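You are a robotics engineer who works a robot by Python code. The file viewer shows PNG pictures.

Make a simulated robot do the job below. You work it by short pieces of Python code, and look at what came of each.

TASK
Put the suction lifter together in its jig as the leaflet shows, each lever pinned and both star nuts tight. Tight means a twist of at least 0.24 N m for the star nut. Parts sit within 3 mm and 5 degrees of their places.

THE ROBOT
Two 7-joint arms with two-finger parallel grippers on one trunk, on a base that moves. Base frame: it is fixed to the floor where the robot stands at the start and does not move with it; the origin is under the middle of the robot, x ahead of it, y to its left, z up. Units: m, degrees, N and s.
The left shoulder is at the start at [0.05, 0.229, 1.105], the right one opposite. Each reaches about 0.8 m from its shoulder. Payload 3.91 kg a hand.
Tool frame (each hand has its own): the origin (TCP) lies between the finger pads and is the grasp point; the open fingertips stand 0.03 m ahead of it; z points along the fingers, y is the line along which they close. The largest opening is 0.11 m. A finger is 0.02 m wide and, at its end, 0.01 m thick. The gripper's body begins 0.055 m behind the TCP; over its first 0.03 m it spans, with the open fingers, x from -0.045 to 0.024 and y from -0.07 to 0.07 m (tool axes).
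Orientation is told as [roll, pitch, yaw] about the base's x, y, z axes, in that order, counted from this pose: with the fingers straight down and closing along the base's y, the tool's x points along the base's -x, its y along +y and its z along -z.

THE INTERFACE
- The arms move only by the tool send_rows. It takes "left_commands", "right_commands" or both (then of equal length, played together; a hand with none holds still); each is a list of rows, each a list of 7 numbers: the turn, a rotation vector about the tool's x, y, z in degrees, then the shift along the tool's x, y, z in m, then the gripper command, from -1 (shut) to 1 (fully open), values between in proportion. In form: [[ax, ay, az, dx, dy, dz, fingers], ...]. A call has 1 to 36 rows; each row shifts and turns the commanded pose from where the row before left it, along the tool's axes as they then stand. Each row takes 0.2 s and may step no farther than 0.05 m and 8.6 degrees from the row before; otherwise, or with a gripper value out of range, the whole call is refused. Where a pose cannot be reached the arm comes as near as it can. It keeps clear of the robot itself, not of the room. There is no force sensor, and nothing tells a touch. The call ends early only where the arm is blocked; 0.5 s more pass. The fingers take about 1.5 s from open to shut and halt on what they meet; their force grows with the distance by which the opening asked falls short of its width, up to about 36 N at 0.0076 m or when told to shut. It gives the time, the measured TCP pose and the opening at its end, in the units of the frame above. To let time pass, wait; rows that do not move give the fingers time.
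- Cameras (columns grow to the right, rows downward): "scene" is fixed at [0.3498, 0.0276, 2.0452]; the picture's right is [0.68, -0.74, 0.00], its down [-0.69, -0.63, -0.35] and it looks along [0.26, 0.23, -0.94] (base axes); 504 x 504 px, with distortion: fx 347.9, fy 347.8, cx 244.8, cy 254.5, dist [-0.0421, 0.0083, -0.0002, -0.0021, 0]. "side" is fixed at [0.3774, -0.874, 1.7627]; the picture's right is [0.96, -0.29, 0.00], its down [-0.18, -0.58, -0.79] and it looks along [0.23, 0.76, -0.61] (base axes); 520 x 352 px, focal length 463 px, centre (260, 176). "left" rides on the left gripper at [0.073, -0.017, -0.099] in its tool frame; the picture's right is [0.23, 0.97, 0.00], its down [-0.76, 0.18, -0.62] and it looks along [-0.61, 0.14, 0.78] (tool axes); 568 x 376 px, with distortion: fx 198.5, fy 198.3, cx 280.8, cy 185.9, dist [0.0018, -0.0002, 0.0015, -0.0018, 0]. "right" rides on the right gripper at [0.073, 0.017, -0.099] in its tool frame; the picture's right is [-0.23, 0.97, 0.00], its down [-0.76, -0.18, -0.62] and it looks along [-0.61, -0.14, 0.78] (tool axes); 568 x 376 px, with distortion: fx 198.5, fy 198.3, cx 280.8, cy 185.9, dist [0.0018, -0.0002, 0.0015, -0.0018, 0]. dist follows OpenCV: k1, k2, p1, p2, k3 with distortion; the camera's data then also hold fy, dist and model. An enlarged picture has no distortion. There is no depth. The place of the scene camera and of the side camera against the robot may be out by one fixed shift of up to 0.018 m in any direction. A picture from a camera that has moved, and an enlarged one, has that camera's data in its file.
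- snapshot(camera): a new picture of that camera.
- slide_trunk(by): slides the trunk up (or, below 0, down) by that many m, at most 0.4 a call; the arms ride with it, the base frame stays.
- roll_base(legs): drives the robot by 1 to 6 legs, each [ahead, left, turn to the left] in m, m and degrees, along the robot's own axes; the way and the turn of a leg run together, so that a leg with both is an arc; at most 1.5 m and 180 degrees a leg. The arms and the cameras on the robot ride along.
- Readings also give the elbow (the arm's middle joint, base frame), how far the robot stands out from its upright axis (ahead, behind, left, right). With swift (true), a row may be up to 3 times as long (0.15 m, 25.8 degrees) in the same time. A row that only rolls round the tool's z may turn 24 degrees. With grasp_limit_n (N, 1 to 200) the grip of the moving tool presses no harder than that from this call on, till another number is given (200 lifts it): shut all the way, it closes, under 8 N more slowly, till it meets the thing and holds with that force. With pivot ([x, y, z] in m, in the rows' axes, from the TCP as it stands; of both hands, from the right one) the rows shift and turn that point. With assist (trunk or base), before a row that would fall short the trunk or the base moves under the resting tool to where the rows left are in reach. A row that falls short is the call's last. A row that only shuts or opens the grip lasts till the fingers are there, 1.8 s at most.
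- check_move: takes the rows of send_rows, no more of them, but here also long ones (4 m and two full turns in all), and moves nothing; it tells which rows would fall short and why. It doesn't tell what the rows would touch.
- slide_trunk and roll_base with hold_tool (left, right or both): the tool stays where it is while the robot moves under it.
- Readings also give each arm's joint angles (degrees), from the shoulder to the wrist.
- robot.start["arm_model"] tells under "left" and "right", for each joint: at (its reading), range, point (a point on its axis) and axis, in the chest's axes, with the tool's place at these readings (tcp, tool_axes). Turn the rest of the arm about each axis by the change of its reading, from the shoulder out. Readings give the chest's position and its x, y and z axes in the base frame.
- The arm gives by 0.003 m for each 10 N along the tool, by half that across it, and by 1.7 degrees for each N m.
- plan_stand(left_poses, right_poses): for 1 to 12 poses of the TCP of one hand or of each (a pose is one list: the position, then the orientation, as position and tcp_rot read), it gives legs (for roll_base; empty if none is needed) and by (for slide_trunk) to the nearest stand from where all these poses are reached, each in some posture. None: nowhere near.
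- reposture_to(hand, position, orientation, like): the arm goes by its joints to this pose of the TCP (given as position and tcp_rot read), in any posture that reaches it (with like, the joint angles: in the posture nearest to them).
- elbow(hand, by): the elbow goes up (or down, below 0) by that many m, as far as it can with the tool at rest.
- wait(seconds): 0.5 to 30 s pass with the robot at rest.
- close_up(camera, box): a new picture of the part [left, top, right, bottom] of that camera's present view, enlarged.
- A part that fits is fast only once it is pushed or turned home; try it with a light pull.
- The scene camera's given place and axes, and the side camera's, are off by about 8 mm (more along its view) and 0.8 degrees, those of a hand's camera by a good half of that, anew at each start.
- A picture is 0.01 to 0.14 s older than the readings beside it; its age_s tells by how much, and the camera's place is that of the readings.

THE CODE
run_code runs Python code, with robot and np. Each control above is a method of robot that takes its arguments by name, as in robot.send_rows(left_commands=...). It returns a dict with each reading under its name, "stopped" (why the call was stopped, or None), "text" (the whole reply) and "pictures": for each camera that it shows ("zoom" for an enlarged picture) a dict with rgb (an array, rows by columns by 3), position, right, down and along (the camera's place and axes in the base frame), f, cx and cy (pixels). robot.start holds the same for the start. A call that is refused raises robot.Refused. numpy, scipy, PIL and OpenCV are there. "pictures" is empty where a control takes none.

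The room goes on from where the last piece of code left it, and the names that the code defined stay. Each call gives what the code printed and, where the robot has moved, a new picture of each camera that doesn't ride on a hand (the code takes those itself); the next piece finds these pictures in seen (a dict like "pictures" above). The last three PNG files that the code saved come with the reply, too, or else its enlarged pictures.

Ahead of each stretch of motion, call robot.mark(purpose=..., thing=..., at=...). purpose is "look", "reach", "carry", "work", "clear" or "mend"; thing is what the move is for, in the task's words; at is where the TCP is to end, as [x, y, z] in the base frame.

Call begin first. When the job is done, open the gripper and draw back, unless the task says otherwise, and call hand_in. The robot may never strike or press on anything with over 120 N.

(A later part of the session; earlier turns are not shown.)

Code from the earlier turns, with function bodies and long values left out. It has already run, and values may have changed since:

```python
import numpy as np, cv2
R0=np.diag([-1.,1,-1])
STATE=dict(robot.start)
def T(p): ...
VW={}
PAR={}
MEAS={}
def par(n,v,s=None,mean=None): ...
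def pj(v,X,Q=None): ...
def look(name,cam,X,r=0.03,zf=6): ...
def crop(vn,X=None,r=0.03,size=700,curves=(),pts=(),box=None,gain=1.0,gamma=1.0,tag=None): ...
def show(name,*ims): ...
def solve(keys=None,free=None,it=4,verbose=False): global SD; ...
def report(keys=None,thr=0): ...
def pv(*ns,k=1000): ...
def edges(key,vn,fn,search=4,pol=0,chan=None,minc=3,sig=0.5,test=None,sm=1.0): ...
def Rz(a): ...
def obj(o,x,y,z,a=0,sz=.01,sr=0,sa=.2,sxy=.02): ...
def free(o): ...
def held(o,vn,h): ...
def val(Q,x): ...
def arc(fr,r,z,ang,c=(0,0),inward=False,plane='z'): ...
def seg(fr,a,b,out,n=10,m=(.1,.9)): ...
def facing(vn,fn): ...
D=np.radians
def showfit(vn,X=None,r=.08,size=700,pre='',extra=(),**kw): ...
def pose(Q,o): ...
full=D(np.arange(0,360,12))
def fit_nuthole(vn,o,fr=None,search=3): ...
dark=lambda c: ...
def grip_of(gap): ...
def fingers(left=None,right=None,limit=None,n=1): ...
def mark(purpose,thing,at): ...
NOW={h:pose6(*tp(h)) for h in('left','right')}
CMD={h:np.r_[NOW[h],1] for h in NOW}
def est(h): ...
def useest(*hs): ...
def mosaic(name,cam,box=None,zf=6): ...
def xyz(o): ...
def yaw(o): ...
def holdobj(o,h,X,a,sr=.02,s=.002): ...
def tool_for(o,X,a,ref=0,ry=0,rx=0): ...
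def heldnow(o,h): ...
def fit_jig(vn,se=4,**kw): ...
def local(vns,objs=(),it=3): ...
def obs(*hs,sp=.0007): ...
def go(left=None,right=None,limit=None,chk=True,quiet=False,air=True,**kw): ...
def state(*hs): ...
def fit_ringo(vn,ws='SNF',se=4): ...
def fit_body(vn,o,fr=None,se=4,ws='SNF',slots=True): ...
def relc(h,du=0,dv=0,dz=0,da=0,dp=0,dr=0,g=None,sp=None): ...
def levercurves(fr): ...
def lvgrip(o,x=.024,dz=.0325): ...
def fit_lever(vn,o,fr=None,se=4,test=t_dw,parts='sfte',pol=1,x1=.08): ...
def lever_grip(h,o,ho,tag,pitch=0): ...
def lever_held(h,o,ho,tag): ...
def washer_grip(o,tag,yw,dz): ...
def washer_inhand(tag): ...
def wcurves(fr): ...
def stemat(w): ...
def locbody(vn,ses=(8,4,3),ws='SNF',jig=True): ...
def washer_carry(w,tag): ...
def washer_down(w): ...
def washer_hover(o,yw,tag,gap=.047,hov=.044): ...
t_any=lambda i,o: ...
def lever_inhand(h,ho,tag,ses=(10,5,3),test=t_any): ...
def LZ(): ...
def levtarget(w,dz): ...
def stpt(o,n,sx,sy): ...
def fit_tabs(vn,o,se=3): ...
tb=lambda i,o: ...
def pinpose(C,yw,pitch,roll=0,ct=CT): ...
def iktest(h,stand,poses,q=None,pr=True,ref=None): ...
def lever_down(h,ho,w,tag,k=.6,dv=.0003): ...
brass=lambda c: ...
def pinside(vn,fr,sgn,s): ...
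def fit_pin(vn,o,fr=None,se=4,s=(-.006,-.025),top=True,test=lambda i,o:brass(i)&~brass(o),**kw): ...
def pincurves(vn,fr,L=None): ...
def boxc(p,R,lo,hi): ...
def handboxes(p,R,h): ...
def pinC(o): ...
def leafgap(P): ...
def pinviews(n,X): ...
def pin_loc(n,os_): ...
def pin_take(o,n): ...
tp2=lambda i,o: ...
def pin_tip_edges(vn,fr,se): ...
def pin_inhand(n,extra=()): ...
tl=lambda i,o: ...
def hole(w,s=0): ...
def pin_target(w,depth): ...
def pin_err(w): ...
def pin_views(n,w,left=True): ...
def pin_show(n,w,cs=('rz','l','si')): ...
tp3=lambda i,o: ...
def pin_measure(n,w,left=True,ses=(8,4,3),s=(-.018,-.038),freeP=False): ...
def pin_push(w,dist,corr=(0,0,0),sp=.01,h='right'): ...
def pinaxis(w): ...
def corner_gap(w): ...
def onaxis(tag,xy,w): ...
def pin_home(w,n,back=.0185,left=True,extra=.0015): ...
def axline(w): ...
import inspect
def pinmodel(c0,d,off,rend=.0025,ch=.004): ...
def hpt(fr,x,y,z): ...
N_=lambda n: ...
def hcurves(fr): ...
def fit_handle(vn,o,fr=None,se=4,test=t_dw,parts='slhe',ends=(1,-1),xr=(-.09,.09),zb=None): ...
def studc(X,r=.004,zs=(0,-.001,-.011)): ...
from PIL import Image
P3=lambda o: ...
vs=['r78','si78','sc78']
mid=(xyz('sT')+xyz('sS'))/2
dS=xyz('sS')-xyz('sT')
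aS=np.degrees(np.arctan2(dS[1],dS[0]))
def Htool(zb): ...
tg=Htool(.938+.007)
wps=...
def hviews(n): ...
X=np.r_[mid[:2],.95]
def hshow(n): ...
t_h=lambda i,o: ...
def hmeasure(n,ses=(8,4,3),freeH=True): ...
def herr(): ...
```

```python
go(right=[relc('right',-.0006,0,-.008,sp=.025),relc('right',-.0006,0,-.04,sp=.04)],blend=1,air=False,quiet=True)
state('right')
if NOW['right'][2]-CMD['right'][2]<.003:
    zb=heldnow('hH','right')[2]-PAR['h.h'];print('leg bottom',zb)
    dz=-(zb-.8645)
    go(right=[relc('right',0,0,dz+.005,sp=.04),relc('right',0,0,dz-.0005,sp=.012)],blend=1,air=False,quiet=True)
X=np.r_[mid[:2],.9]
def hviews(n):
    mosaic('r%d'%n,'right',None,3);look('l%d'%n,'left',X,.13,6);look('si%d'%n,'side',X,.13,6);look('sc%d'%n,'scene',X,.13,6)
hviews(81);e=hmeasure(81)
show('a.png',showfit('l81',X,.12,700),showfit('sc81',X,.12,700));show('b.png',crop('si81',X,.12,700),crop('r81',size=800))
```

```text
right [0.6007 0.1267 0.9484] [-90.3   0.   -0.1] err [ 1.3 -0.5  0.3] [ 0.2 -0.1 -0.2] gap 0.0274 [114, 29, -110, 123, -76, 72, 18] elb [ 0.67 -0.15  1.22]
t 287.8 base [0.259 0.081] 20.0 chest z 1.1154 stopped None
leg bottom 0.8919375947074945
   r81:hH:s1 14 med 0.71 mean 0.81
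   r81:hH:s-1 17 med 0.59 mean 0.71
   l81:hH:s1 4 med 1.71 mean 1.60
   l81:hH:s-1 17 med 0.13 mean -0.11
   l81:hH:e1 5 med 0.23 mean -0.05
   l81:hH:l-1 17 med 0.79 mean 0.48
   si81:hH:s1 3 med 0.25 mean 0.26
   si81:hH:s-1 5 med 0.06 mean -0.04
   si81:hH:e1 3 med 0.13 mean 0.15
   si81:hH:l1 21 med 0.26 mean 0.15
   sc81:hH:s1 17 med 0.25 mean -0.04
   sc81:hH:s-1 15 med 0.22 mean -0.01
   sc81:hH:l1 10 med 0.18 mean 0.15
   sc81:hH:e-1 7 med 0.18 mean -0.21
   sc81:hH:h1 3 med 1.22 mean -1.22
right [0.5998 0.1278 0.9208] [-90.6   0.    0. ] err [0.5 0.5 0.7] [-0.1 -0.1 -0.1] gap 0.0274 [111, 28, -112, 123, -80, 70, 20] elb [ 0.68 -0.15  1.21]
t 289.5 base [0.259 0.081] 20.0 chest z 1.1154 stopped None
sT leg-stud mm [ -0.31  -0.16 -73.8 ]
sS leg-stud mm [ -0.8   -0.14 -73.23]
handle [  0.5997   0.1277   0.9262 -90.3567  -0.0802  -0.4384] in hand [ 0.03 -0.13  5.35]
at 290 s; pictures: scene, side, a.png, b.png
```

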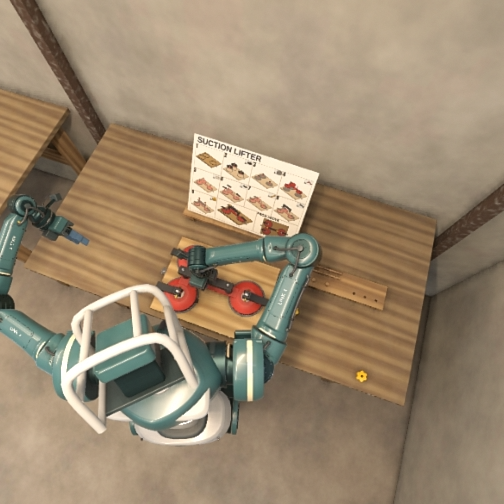

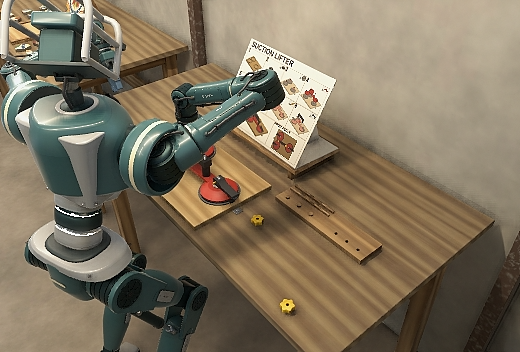

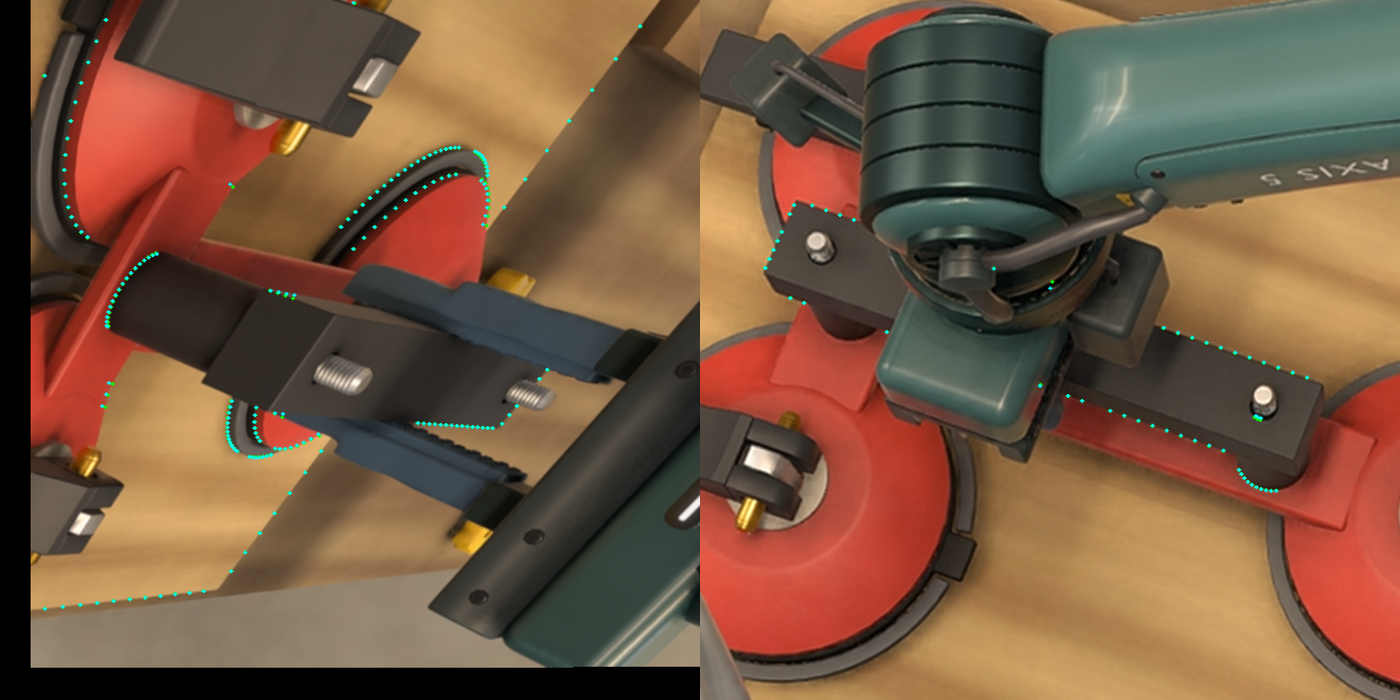

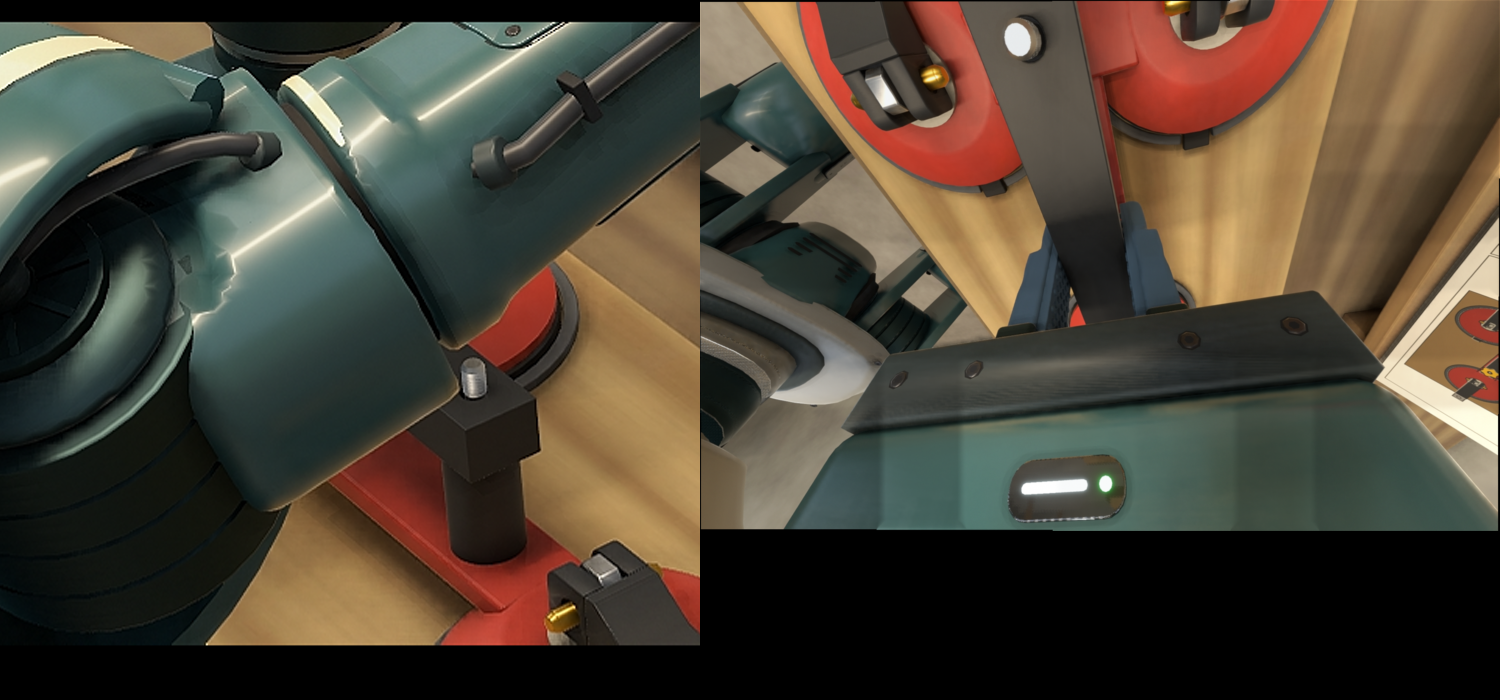

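```python
o=arc(free('nut1'),'nut.ri',0,full[:3])(PAR);print(type(o),[np.round(x,4) for x in o])
o=seg(free('nut1'),(0,0,0),(.01,0,0),(0,1,0),2)(PAR);print([np.round(x,4) for x in o])
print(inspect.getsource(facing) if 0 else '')
# rectified top views
def rect(vn,c,z,r=.025,n=500):
    g=np.linspace(-r,r,n);V,U=np.meshgrid(-g,-g);P=np.c_[c[0]+U.ravel(),c[1]+V.ravel(),np.full(n*n,z)]
    uv=pj(VW[vn],P).astype(np.float32);import cv2
    return cv2.remap(VW[vn]['rgb'],uv[:,0].reshape(n,n),uv[:,1].reshape(n,n),cv2.INTER_CUBIC)
ims=[rect(k+'76n'+nm,xyz('nut'+nm),xyz('nut'+nm)[2],n=360) for nm in'12' for k in('sc','si')]
Image.fromarray(np.hstack(ims)).save('a.png')
```

```text
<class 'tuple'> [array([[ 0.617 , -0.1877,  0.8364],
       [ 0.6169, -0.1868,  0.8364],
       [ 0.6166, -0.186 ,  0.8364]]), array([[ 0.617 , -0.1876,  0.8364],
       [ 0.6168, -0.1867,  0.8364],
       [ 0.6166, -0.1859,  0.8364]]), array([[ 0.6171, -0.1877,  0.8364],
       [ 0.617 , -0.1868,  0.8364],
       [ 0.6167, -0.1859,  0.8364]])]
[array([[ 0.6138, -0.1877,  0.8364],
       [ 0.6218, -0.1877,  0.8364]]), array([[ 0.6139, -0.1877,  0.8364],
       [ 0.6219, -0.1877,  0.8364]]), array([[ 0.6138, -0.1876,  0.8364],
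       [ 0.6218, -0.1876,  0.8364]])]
at 290 s; pictures: a.png
```

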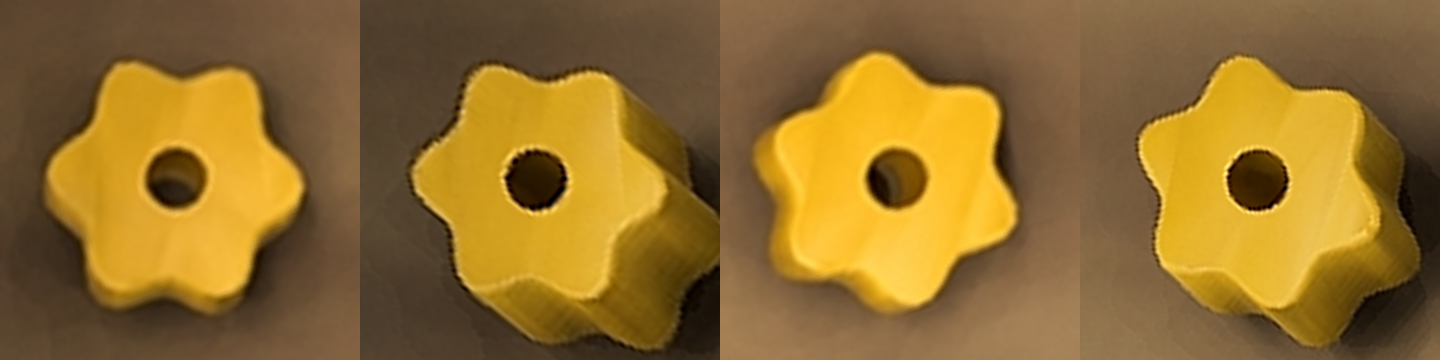

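```python
par('nut.r0',.016,.002);par('nut.a',.002,.002);par('nut.b',0,.0005);par('nut.t',.012,.003)
for o,a in(('nut1',28),('nut2',8)):
    par(o+'.a',D(a),.2)
def nutline(fr,z,ang):
    def f(Q):
        p,R=fr(Q);r=lambda t:Q['nut.r0']+Q['nut.a']*np.cos(6*t)+Q['nut.b']*np.cos(12*t)
        pt=lambda t:np.c_[r(t)*np.cos(t),r(t)*np.sin(t),0*t+val(Q,z)]
        A=pt(ang);t_=pt(ang+1e-3)-A;t_/=np.linalg.norm(t_,axis=1)[:,None];n_=np.c_[t_[:,1],-t_[:,0],0*ang]
        return A@R.T+p,(A+1e-4*t_)@R.T+p,(A+1e-4*n_)@R.T+p
    return f
yel=lambda c:(c[:,0]>90)&(c[:,2]<.42*c[:,0])&(c[:,1]>.6*c[:,0])
t_n=lambda i,o:yel(i)&~yel(o)
def fit_nut(vn,o,fr=None,se=4,hole=True):
    fr=fr or free(o);a=D(np.arange(0,360,4.));f=facing(vn,nutline(fr,0,a));n=0
    kw=dict(search=se,pol=-1,chan=[.5,.5,-1],minc=5,test=t_n)
    if (f<-.03).any(): n+=edges(vn+':'+o+':top',vn,nutline(fr,0,a[f<-.03]),**kw)
    if (f>.1).any(): n+=edges(vn+':'+o+':bot',vn,nutline(fr,N_('nut.t'),a[f>.1]),**kw)
    if hole: n+=fit_nuthole(vn,o,fr,search=min(se,4))
    return n
def nutcurves(fr):
    a=np.linspace(0,2*np.pi,121);return [nutline(fr,0,a)(PAR)[0],nutline(fr,N_('nut.t'),a)(PAR)[0],arc(fr,'nut.ri',0,a)(PAR)[0]]
vsn=[k+'76n'+nm for nm in'12' for k in('sc','si')]
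for se in(6,4,3):
    for vn in vsn: fit_nut(vn,'nut'+vn[-1],se=se)
    ks=[k for k in MEAS if MEAS[k]['v'] in vsn]
    solve(ks,free=lambda n:n.startswith('nut'))
report(ks);pv('nut.r0','nut.a','nut.b','nut.t','nut.ri');print(xyz('nut1'),yaw('nut1'),xyz('nut2'),yaw('nut2'))
show('a.png',*[crop(vn,xyz('nut'+vn[-1])-[0,0,.006],.026,360,curves=nutcurves(free('nut'+vn[-1]))) for vn in vsn])
a=np.linspace(0,2*np.pi,721);r=PAR['nut.r0']+PAR['nut.a']*np.cos(6*a)+PAR['nut.b']*np.cos(12*a);print('flats',2*(r*np.sin(a)).max(),'at x',(r*np.cos(a))[np.argmax(r*np.sin(a))],'tips',2*r.max())
look('l81n','left',xyz('nut2'),.05,6);show('b.png',crop('l81n',xyz('nut2'),.04,500))
```

```text
sc76n1:nut1:top 41 med 0.14 mean -0.14
   sc76n1:nut1:bot 30 med 0.39 mean 0.49
   sc76n1:nut1:hole 30 med 0.10 mean -0.08
   si76n1:nut1:top 45 med 0.24 mean 0.12
   si76n1:nut1:bot 36 med 0.09 mean -0.04
   si76n1:nut1:hole 30 med 0.18 mean -0.06
   sc76n2:nut2:top 43 med 0.19 mean -0.16
   sc76n2:nut2:bot 37 med 0.15 mean 0.12
   sc76n2:nut2:hole 30 med 0.06 mean -0.01
   si76n2:nut2:top 45 med 0.13 mean -0.03
   si76n2:nut2:bot 35 med 0.15 mean -0.14
   si76n2:nut2:hole 30 med 0.15 mean 0.11
nut.r0=15.53(0.05) nut.a=0.11(0.00) nut.b=0.07(0.05) nut.t=11.47(0.15) nut.ri=4.19(0.04)
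[ 0.613  -0.1875  0.836 ] 26.575051697769997 [ 0.4782 -0.4634  0.836 ] 9.853219648689732
flats 0.031136415702798667 at x 0.006931412714288556 tips 0.03488286593689055
at 290 s; pictures: a.png, b.png
```

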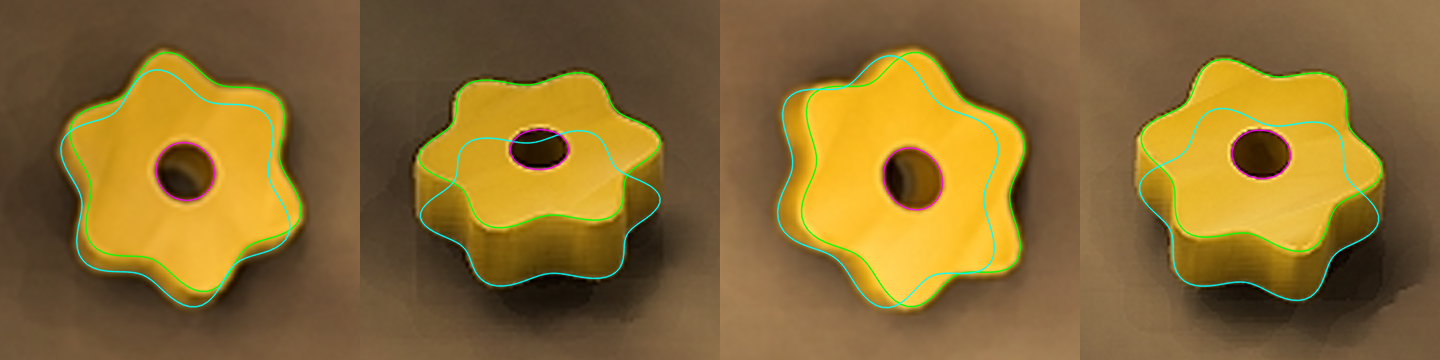

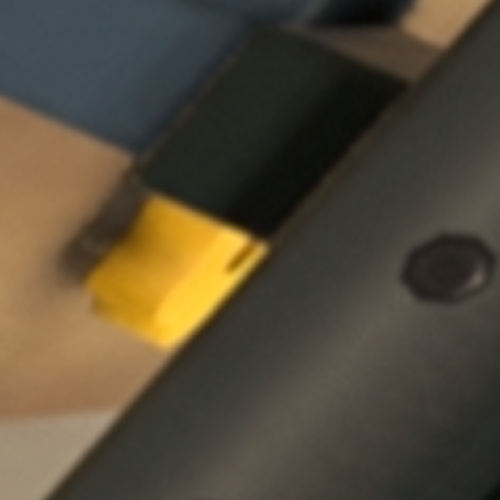

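```python
b=STATE['robot x, y, heading'];stand=(*T([b[0],b[1],0])[:2],b[2]-23,STATE['chest position'][2]);print(stand)
n1=xyz('nut1');n2=xyz('nut2');S_=xyz('sS');T_=xyz('sT')
q,w=iktest('right',stand,[[.6,.128,.99,-90],[.61,-.1,.98,-20],[n1[0],n1[1],.9,26.6],[n1[0],n1[1],.8525,26.6],[n1[0],n1[1],.98,40],[S_[0],S_[1],.98,70],[S_[0],S_[1],.97,-80],[S_[0],S_[1],.97,-230],[S_[0],S_[1],1.0,-200],[n2[0],n2[1],.95,-50],[n2[0],n2[1],.8525,-50],[T_[0],T_[1],.98,70],[T_[0],T_[1],.98,-230]])
print([ (j['range']) for j in robot.start['arm_model']['right']['joints']] if 'joints' in robot.start['arm_model']['right'] else robot.start['arm_model']['right'].keys())
```

```text
(np.float64(0.2585403459492497), np.float64(0.08058647229183252), 20.0, 1.1154)
[  0.6    0.13   0.99 -90.     0.     0.  ] e 0/0 [ 114   30 -102  121  -72   80   18] elb [ 0.67 -0.16  1.22] wr(chest) [ 0.34 -0.07  0.06]
[  0.61  -0.1    0.98 -20.     0.     0.  ] e 0/0 [106  84 -92 143 -78  97 -81] elb [ 0.54 -0.39  1.13] wr(chest) [ 0.27 -0.29  0.05]
[ 0.61 -0.19  0.9  26.6   0.    0.  ] e 0/0 [  79  105  -87  141  -94   83 -150] elb [ 0.43 -0.42  1.13] wr(chest) [ 0.24 -0.37 -0.03]
[ 0.61 -0.19  0.85 26.6   0.    0.  ] e 0/0 [  69  103  -90  139 -103   73 -148] elb [ 0.45 -0.42  1.13] wr(chest) [ 0.24 -0.37 -0.07]
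[ 0.61 -0.19  0.98 40.    0.    0.  ] e 0/0 [  73  106  -61  140  -78   94 -164] elb [ 0.43 -0.42  1.15] wr(chest) [ 0.24 -0.37  0.05]
[ 0.6   0.05  0.98 70.    0.    0.  ] e 0/0 [  93   47  -81  134  -80   97 -143] elb [ 0.67 -0.24  1.13] wr(chest) [ 0.31 -0.15  0.05]
[  0.6    0.05   0.97 -80.     0.     0.  ] e 0/0 [ 109   47 -100  134  -78   84    5] elb [ 0.66 -0.25  1.19] wr(chest) [ 0.31 -0.15  0.04]
[   0.6     0.05    0.97 -230.      0.      0.  ] e 0/0 [ 112   47 -103  134  -77   82  154] elb [ 0.65 -0.25  1.2 ] wr(chest) [ 0.31 -0.15  0.04]
[   0.6     0.05    1.   -200.      0.      0.  ] e 0/0 [115  47 -99 133 -72  86 123] elb [ 0.65 -0.25  1.21] wr(chest) [ 0.31 -0.15  0.07]
[  0.48  -0.46   0.95 -50.     0.     0.  ] e 13/42 [ 111  146  -84  113 -100  114 -146] elb [ 0.23 -0.37  1.03] wr(chest) [ 0.03 -0.6   0.03]
[  0.48  -0.46   0.85 -50.     0.     0.  ] e 0/0 [  46  140 -104  114  -67   39 -151] elb [ 0.3  -0.37  1.27] wr(chest) [ 0.02 -0.59 -0.07]
[ 0.6   0.21  0.98 70.    0.    0.  ] e 0/62 [ 104   16  -94  107  -77   86 -140] elb [ 0.68 -0.08  1.19] wr(chest) [0.36 0.   0.05]
[   0.6     0.21    0.98 -230.      0.      0.  ] e 0/0 [ 118   14 -109  107  -66   72  155] elb [ 0.66 -0.08  1.25] wr(chest) [0.36 0.   0.05]
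dict_keys(['at', 'range', 'point', 'axis', 'slides', 'tcp', 'tool_axes'])
at 290 s; pictures: none, as the robot has not moved
```

```python
mark('clear','handle',(0.6,0.128,0.985))
fingers(right=grip_of(.044))
a1=yaw('nut1')-60
zg=lambda top:top+.0301-.0135
mark('reach','star nut',(n1[0],n1[1],zg(n1[2])))
wps=[relc('right',0,0,.045,sp=.12),[.602,.10,.99,-85,0,0,grip_of(.05),None],[.61,-.08,.985,-50,0,0,None,None],[n1[0],n1[1],.93,a1,0,0,None,None],[n1[0],n1[1],.885,a1,0,0,None,.07]]
go(right=wps)
mosaic('r82','right',None,3);look('rz82','right',n1,.035,6)
X=np.r_[mid[:2],.9]
look('l82','left',X,.13,6);look('si82','side',X,.13,6);look('sc82','scene',X,.13,6)
obj('HB',*mid[:2],.9262,aS,sz=.002,sr=.01,sxy=.001,sa=.01)
show('a.png',crop('rz82',n1,.035,500,curves=nutcurves(free('nut1'))),crop('l82',X,.12,500,curves=hcurves(free('HB'))),crop('sc82',X,.12,500,curves=hcurves(free('HB'))))
```

```text
gaps 0.0421 0.0435 t 290.1 None
right [ 0.615  -0.1876  0.8843] [-33.4   0.2  -0. ] err [ 2.  -0.2 -0.7] [ 0.1  0.2 -0. ] gap 0.0498 [112, 107, -117, 140, -98, 92, -92] elb [ 0.43 -0.42  1.07]
t 293.6 base [0.259 0.081] 20.0 chest z 1.1051 stopped None
at 294 s; pictures: scene, side, a.png
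```

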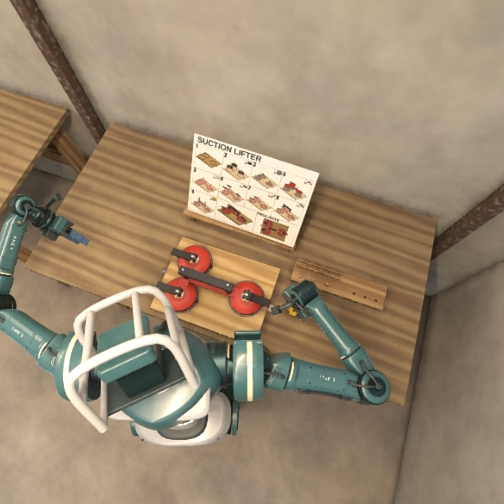

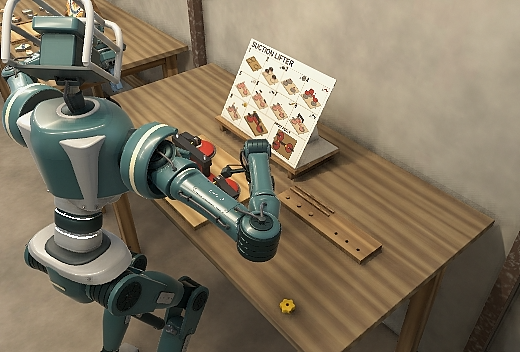

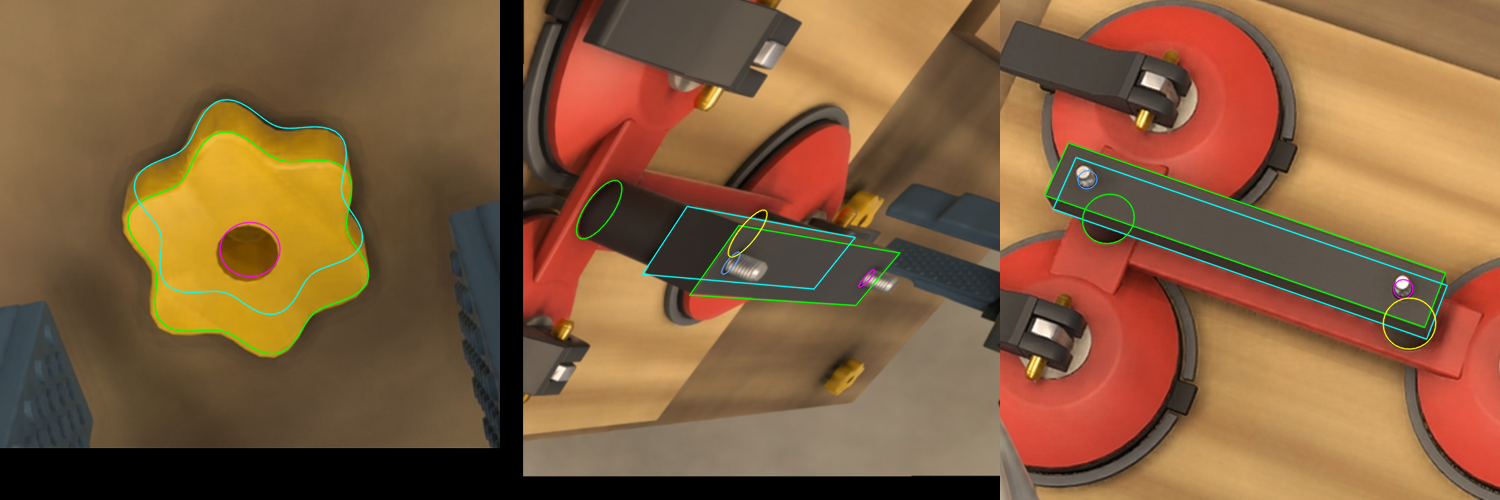

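```python
vs=['l82','si82','sc82']
for se in(5,3):
    for vn in vs: fit_handle(vn,'HB',se=se,test=t_h,parts='sle')
    fit_body('l82','B',se=se,slots=False);fit_ringo('l82',se=se);fit_jig('l82',se)
    local(vs,['HB'])
print('HB',xyz('HB'),yaw('HB'),np.degrees([PAR['HB.rx'],PAR['HB.ry']]))
for se in(8,4,3):
    fit_nut('rz82','nut1',se=se);fit_jig('r82',se);fit_body('r82','B',se=se,slots=False,ws='S');fit_ringo('r82','S',se=se)
    local(['r82','rz82'])
report([k for k in MEAS if MEAS[k]['v'] in('r82','rz82')]);obs('right');state('right')
show('b.png',crop('sc82',xyz('sT'),.012,400,curves=studc(xyz('sT'))),crop('sc82',xyz('sS'),.012,400,curves=studc(xyz('sS'))),crop('l82',xyz('sS'),.02,400,curves=studc(xyz('sS'))))
n1=xyz('nut1')
go(right=[[n1[0],n1[1],zg(n1[2])+.008,a1,0,0,grip_of(.044),.06],[n1[0],n1[1],zg(n1[2]),a1,0,0,grip_of(.042),.025]])
look('rz83','right',n1,.035,6)
for se in(8,4,3):
    fit_nut('rz83','nut1',se=se);local(['rz83'])
useest('right');state('right');print('nut in tool',np.round(est('right')[1].T@(n1-est('right')[0])*1e3,2))
show('a.png',crop('rz83',n1,.035,600,curves=nutcurves(free('nut1'))))
```

```text
HB [0.5996 0.1276 0.9263] -90.41779755926136 [-0.152   0.0188]
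   rz82:nut1:top 47 med 0.29 mean -0.41
   rz82:nut1:bot 33 med 0.50 mean -0.67
   rz82:nut1:hole 30 med 0.66 mean 0.73
   r82:jiga 4 med 0.03 mean -0.05
   r82:ringo2St 16 med 0.29 mean -0.11
right [ 0.6152 -0.1876  0.8833] [-33.3   0.2   0.2] err [ 1.1 -0.  -0.8] [0.1 0.2 0.1] gap 0.0498 [112, 107, -117, 140, -98, 92, -92] elb [ 0.43 -0.42  1.07]
t 293.6 base [0.259 0.081] 20.0 chest z 1.1051 stopped None
right [ 0.6116 -0.1884  0.8522] [-33.4   0.2  -0.1] err [-1.4 -0.9 -0.4] [ 0.   0.2 -0.1] gap 0.0417 [108, 107, -121, 140, -103, 85, -92] elb [ 0.42 -0.42  1.07]
t 295.2 base [0.259 0.081] 20.0 chest z 1.1051 stopped None
right [ 0.6123 -0.1881  0.8518] [-33.4   0.1  -0.1] err [-0.4 -0.4 -0.8] [ 0.   0.1 -0.1] gap 0.0417 [108, 107, -121, 140, -103, 85, -92] elb [ 0.42 -0.42  1.07]
t 295.2 base [0.259 0.081] 20.0 chest z 1.1051 stopped None
nut in tool [-0.3   0.91 15.78]
at 295 s; pictures: scene, side, b.png, a.png
```

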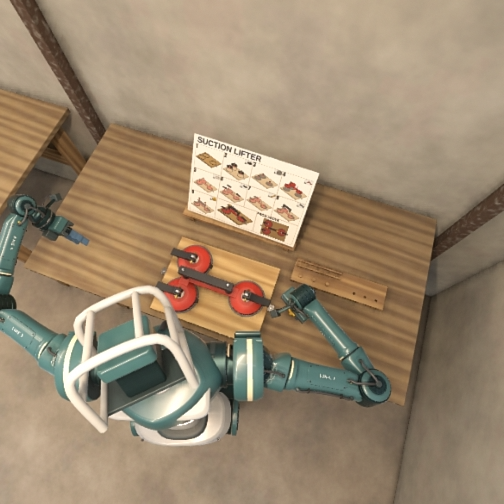

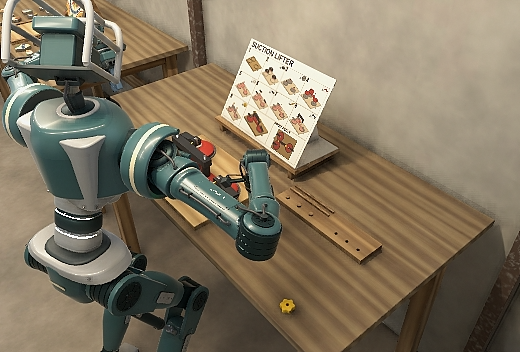

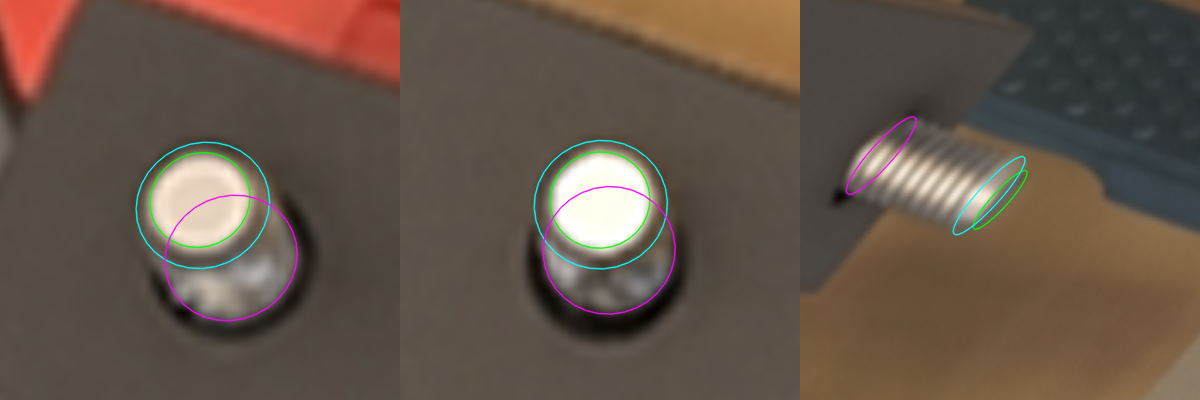

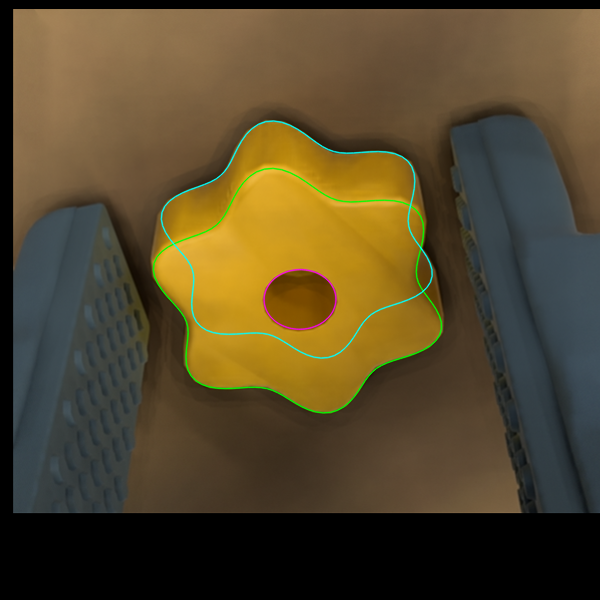

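```python
fingers(right=-1,limit=20)
look('rz84','right',n1,.035,6)
holdobj('hN','right',n1,yaw('nut1'),sr=.01,s=.001)
for se in(10,4,3):
    fit_nut('rz84','hN',held('hN','rz84','right'),se=se);solve([k for k in MEAS if MEAS[k]['v']=='rz84'],free=lambda n:n.startswith('hN.'))
report([k for k in MEAS if MEAS[k]['v']=='rz84']);pv('hN.x','hN.y','hN.z');print(np.degrees([PAR['hN.'+k] for k in('a','rx','ry')]))
NH=.0168
def Ntool(X,zb,a):
    q,S=pose(PAR,'hN');return [*(np.r_[X[:2],zb+NH]-Rz(D(a))@q),a,0,0]
S_=xyz('sS');tg=Ntool(S_,S_[2]+.006,72);print(tg)
mark('carry','star nut',Ntool(S_,S_[2]-.002,72)[:3])
wps=[relc('right',0,0,.03,sp=.1),[.61,-.16,.97,0,0,0,None,None],[.602,-.03,1.0,45,0,0,None,None],[*tg[:2],.992,72,0,0,None,.1],[*tg,None,.03]]
go(right=wps)
def nviews(n,X):
    mosaic('r%d'%n,'right',None,3);look('rz%d'%n,'right',X+[0,0,.015],.035,6);look('l%d'%n,'left',X,.13,6);look('si%d'%n,'side',X,.06,6);look('sc%d'%n,'scene',X,.1,6)
def nshow(n,X,o='hN'):
    C=lambda vn:nutcurves(held(o,vn,'right') if o=='hN' else free(o))+studc(X)
    show('a.png',*[crop(k+str(n),X+[0,0,.008],.035,480,curves=C(k+str(n)),gamma=.8) for k in('rz','l','si')])
    show('b.png',crop('r%d'%n,size=800),crop('sc%d'%n,X,.06,500,curves=C('sc%d'%n)))
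nviews(85,S_);nshow(85,S_)
```

```text
gaps 0.0421 0.03 t 296.2 None
   rz84:hN:top 41 med 0.48 mean 0.28
   rz84:hN:bot 31 med 0.40 mean -0.17
   rz84:hN:hole 30 med 0.91 mean 0.86
hN.x=0.52(0.08) hN.y=0.08(0.03) hN.z=-15.86(0.13)
[60.5108  0.13    0.0823]
[np.float64(0.5994354861553965), np.float64(0.04725726797946461), np.float64(0.9764947477097421), 72, 0, 0]
right [0.5987 0.0467 0.9771] [71.7  0.   0.1] err [-0.7 -0.5  0.6] [-0.3  0.   0.1] gap 0.0298 [115, 47, -102, 134, -73, 83, -148] elb [ 0.65 -0.25  1.2 ]
t 300.8 base [0.259 0.081] 20.0 chest z 1.1056 stopped None
at 301 s; pictures: scene, side, a.png, b.png
```

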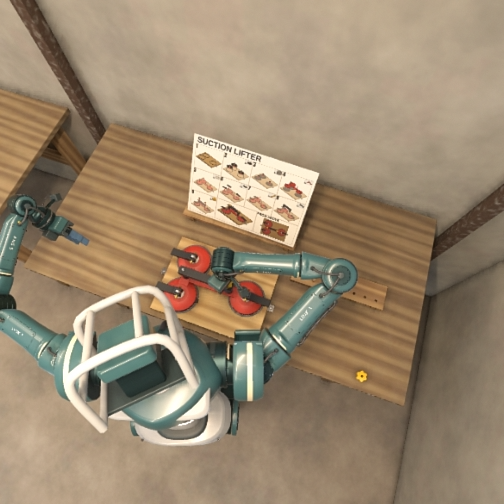

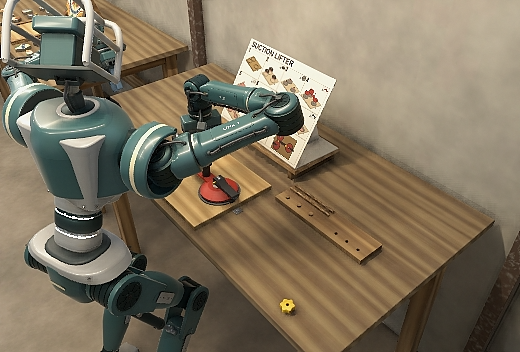

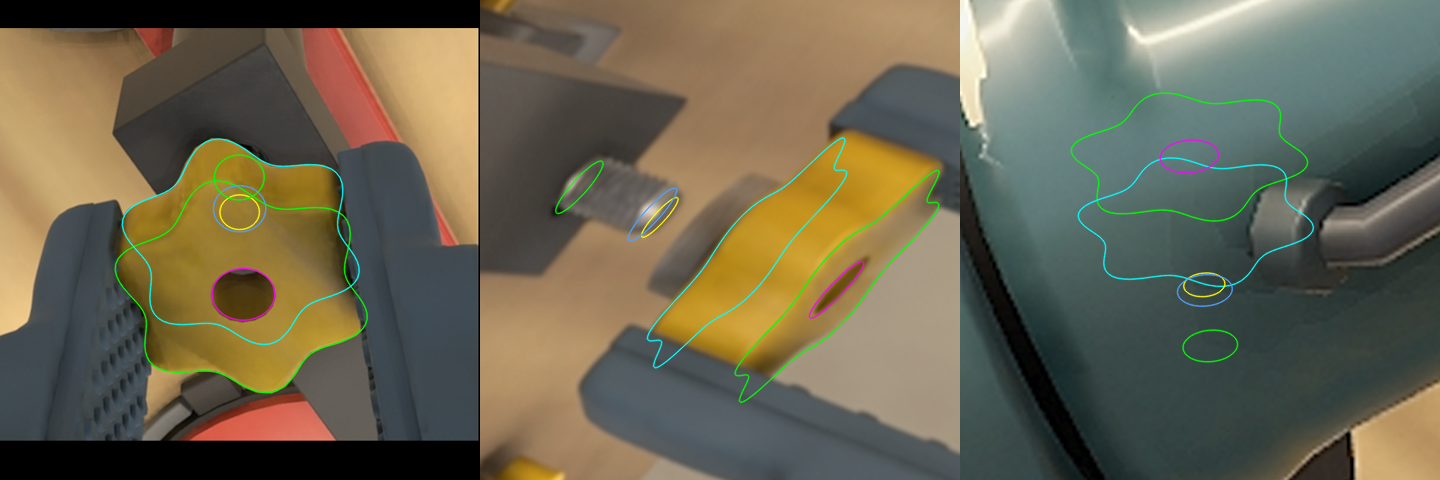

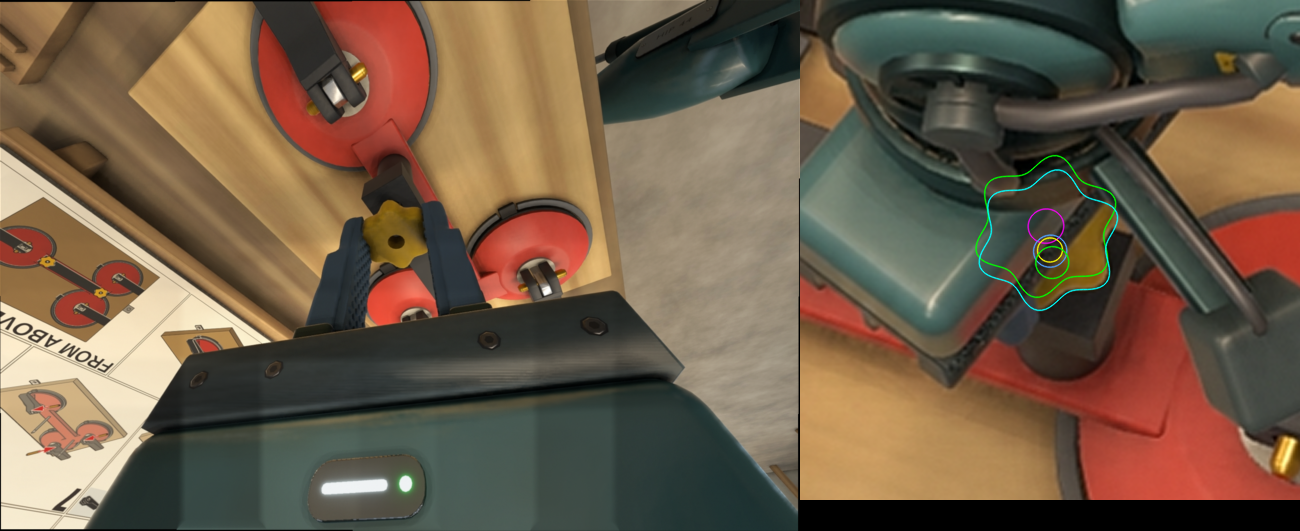

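```python
def nmeasure(n,st,o='hN',freeN=True,ses=(8,4,3),pr=True):
    vs=[k+str(n) for k in('r','rz','l','sc')];r,rz,l,sc=vs
    F=lambda vn:held(o,vn,'right') if o=='hN' else free(o)
    for se in ses:
        for vn in(r,l):
            fit_body(vn,'B',se=se,slots=False);fit_ringo(vn,se=se);fit_jig(vn,se);fit_handle(vn,'HB',se=se,test=t_h,parts='se')
        fit_handle(rz,'HB',se=se,test=t_h,parts='se')
        for vn in(rz,l,sc): fit_nut(vn,o,F(vn),se=se,hole=vn==rz)
        local(vs,[o] if freeN else[])
    if pr: report([k for k in MEAS if MEAS[k]['v'] in vs and (':'+o in k or ':HB' in k)])
    useest('right');state('right');return nerr(st,o)
def nerr(st,o='hN'):
    p,R=est('right')
    if o=='hN': R=R@R0;q,S=pose(PAR,'hN');P=p+R@q;M=R@S
    else: P,M=pose(PAR,o)
    e=P+M@[0,0,-NH]-xyz(st);print('hub-stud mm',np.round(e*1e3,2),'tilt',np.round(np.degrees(M[:2,2]),2),'nut top %.4f'%P[2],'yaw %.1f'%np.degrees(np.arctan2(M[1,0],M[0,0])),'| tcp-stud',np.round((p-xyz(st))*1e3,2));return e
e=nmeasure(85,'sS');pv('hN.x','hN.y','hN.z')
def hubc(fr,r=.009):
    a=np.linspace(0,2*np.pi,40);p,R=fr(PAR);return [np.c_[r*np.cos(a),r*np.sin(a),0*a-NH]@R.T+p]
show('a.png',showfit('rz85',S_+[0,0,.008],.035,600),crop('l85',S_+[0,0,.008],.03,700,curves=nutcurves(held('hN','l85','right'))+hubc(held('hN','l85','right'))+studc(S_),gamma=.8))
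```

```text
r85:HB:s1 11 med 0.11 mean -0.14
   r85:HB:s-1 5 med 0.29 mean -0.38
   l85:HB:s-1 36 med 0.09 mean 0.03
   l85:HB:e1 6 med 0.54 mean -0.53
   rz85:HB:s1 4 med 0.13 mean 0.10
   rz85:HB:s-1 4 med 0.36 mean 0.36
   rz85:hN:top 27 med 0.50 mean -0.49
   rz85:hN:bot 27 med 0.50 mean -0.87
   l85:hN:top 26 med 0.61 mean 0.44
   l85:hN:bot 33 med 0.17 mean -0.02
   sc85:hN:bot 19 med 0.16 mean -0.04
right [0.5986 0.047  0.9777] [71.8 -0.   0.1] err [-0.7 -0.2  1. ] [-0.2 -0.   0.1] gap 0.0298 [115, 47, -102, 134, -73, 83, -148] elb [ 0.65 -0.25  1.2 ]
t 300.8 base [0.259 0.081] 20.0 chest z 1.1056 stopped None
hub-stud mm [-0.65  0.24  6.51] tilt [ 0.07 -0.74] nut top 0.9611 yaw 132.5 | tcp-stud [-0.87 -0.8  39.82]
hN.x=0.85(0.05) hN.y=0.01(0.04) hN.z=-16.51(0.07)
at 301 s; pictures: a.png
```

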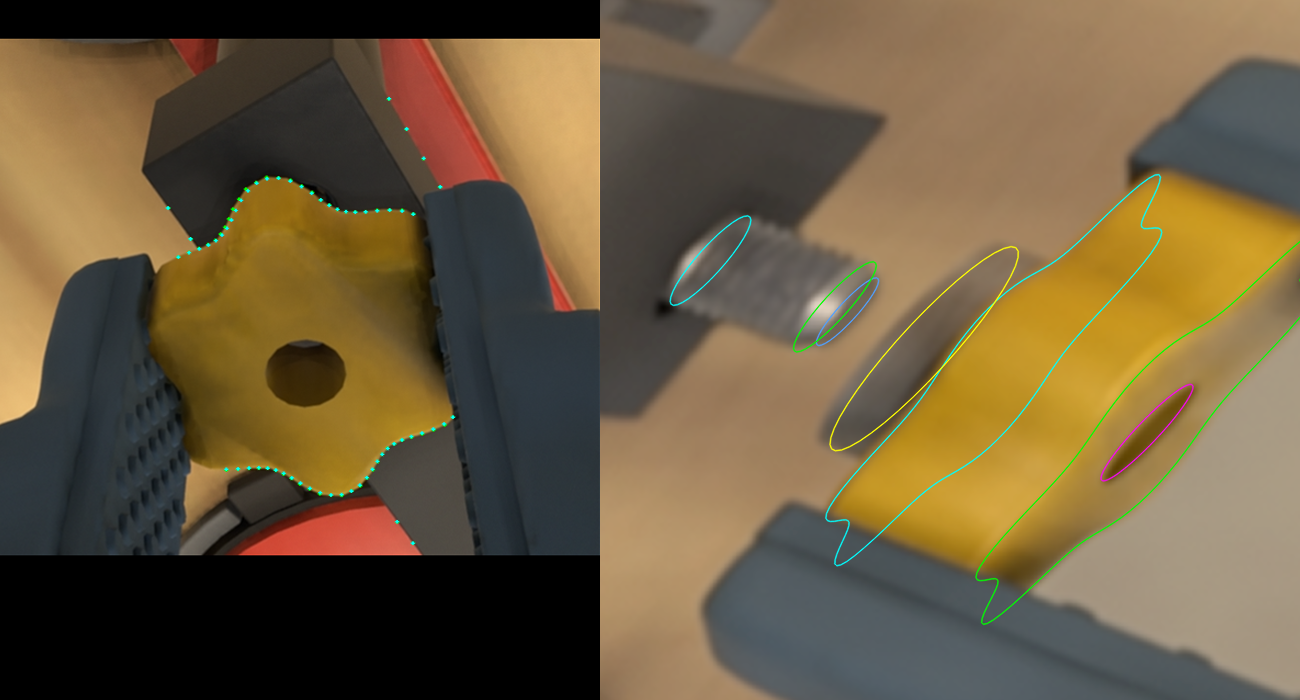

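```python
NH=.0178
go(right=[relc('right',.0005,-.0002,-.003,sp=.012),relc('right',.0005,-.0002,-.0082,sp=.008)],blend=1,air=False,quiet=True)
nviews(86,S_);e=nmeasure(86,'sS');pv('hN.x','hN.y','hN.z')
def nshow(n,X,o='hN'):
    F=lambda vn:held(o,vn,'right') if o=='hN' else free(o)
    show('a.png',crop('rz%d'%n,X+[0,0,.008],.03,600,curves=nutcurves(F('rz%d'%n)),gamma=.7),crop('l%d'%n,X+[0,0,.004],.03,600,curves=hubc(F('l%d'%n),.0095)+nutcurves(F('l%d'%n))[2:]+studc(X)[2:],gamma=.8))
nshow(86,S_)
```

```text
r86:HB:s1 9 med 0.11 mean 0.44
   r86:HB:s-1 3 med 0.30 mean 0.29
   l86:HB:s-1 36 med 0.09 mean 0.00
   l86:HB:e1 6 med 0.57 mean -0.57
   rz86:HB:s1 5 med 0.05 mean 0.03
   rz86:HB:s-1 3 med 0.37 mean 0.32
   rz86:hN:top 28 med 0.69 mean -0.67
   rz86:hN:bot 28 med 0.70 mean -0.97
   l86:hN:top 24 med 0.43 mean 0.44
   l86:hN:bot 33 med 0.17 mean -0.07
   sc86:hN:bot 18 med 0.21 mean -0.19
right [0.5991 0.0464 0.9687] [71.7 -0.1  0.1] err [-0.7 -0.5  0.2] [-0.2 -0.   0.1] gap 0.0298 [114, 48, -103, 134, -75, 83, -148] elb [ 0.65 -0.25  1.2 ]
t 302.1 base [0.259 0.081] 20.0 chest z 1.1056 stopped None
hub-stud mm [-0.36 -0.32 -3.44] tilt [ 0.38 -0.52] nut top 0.9522 yaw 132.4 | tcp-stud [-0.45 -1.33 30.83]
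hN.x=0.86(0.05) hN.y=0.04(0.05) hN.z=-16.48(0.07)
at 302 s; pictures: scene, side, a.png
```

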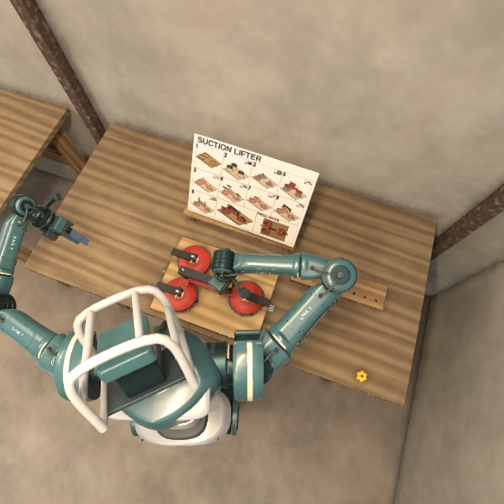

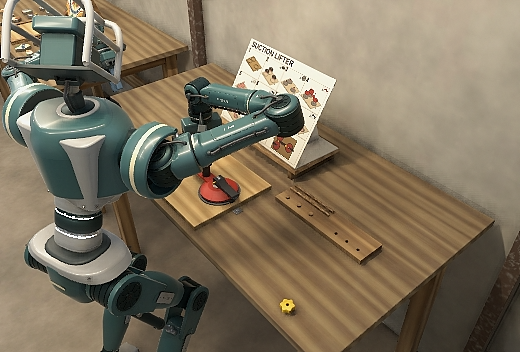

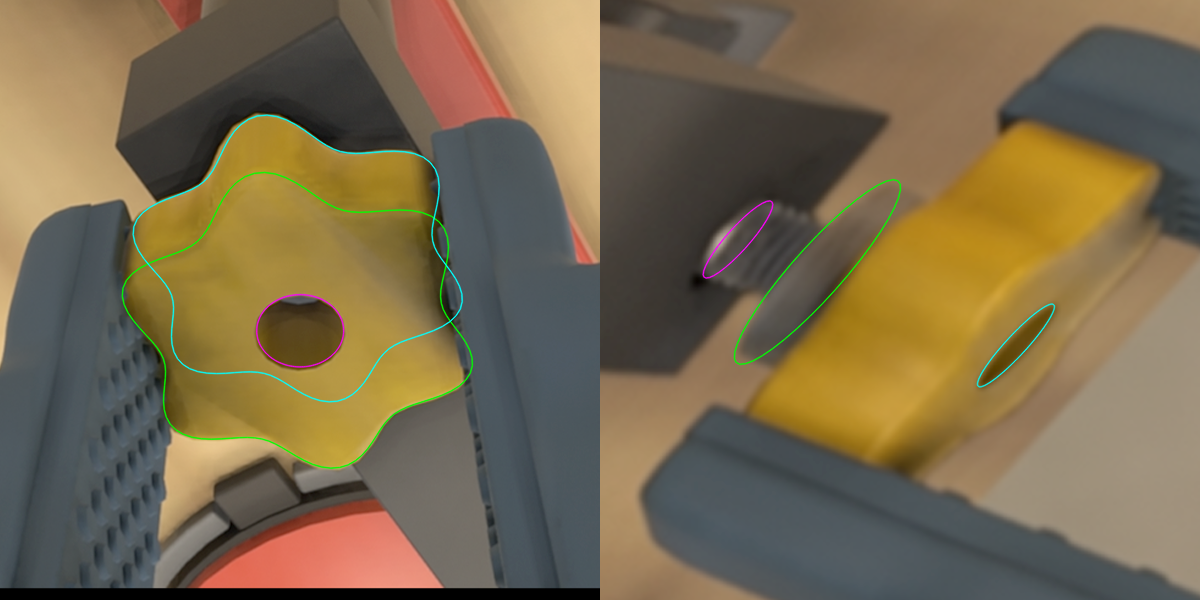

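```python
go(right=[relc('right',.0002,.0003,-.003,sp=.008)],blend=1,air=False,quiet=True)
nviews(87,S_);e=nmeasure(87,'sS',pr=False);pv('hN.x','hN.y','hN.z');nshow(87,S_)
```

```text
right [0.5995 0.0466 0.9658] [71.7  0.1 -0. ] err [-0.5 -0.6  0.3] [-0.3  0.1 -0. ] gap 0.0299 [114, 47, -103, 134, -75, 82, -148] elb [ 0.65 -0.25  1.19]
t 303.1 base [0.259 0.081] 20.0 chest z 1.1056 stopped None
hub-stud mm [ 0.08 -0.39 -6.22] tilt [ 0.25 -0.3 ] nut top 0.9494 yaw 132.5 | tcp-stud [-0.06 -1.15 27.97]
hN.x=0.73(0.05) hN.y=0.02(0.04) hN.z=-16.38(0.07)
at 303 s; pictures: scene, side, a.png
```

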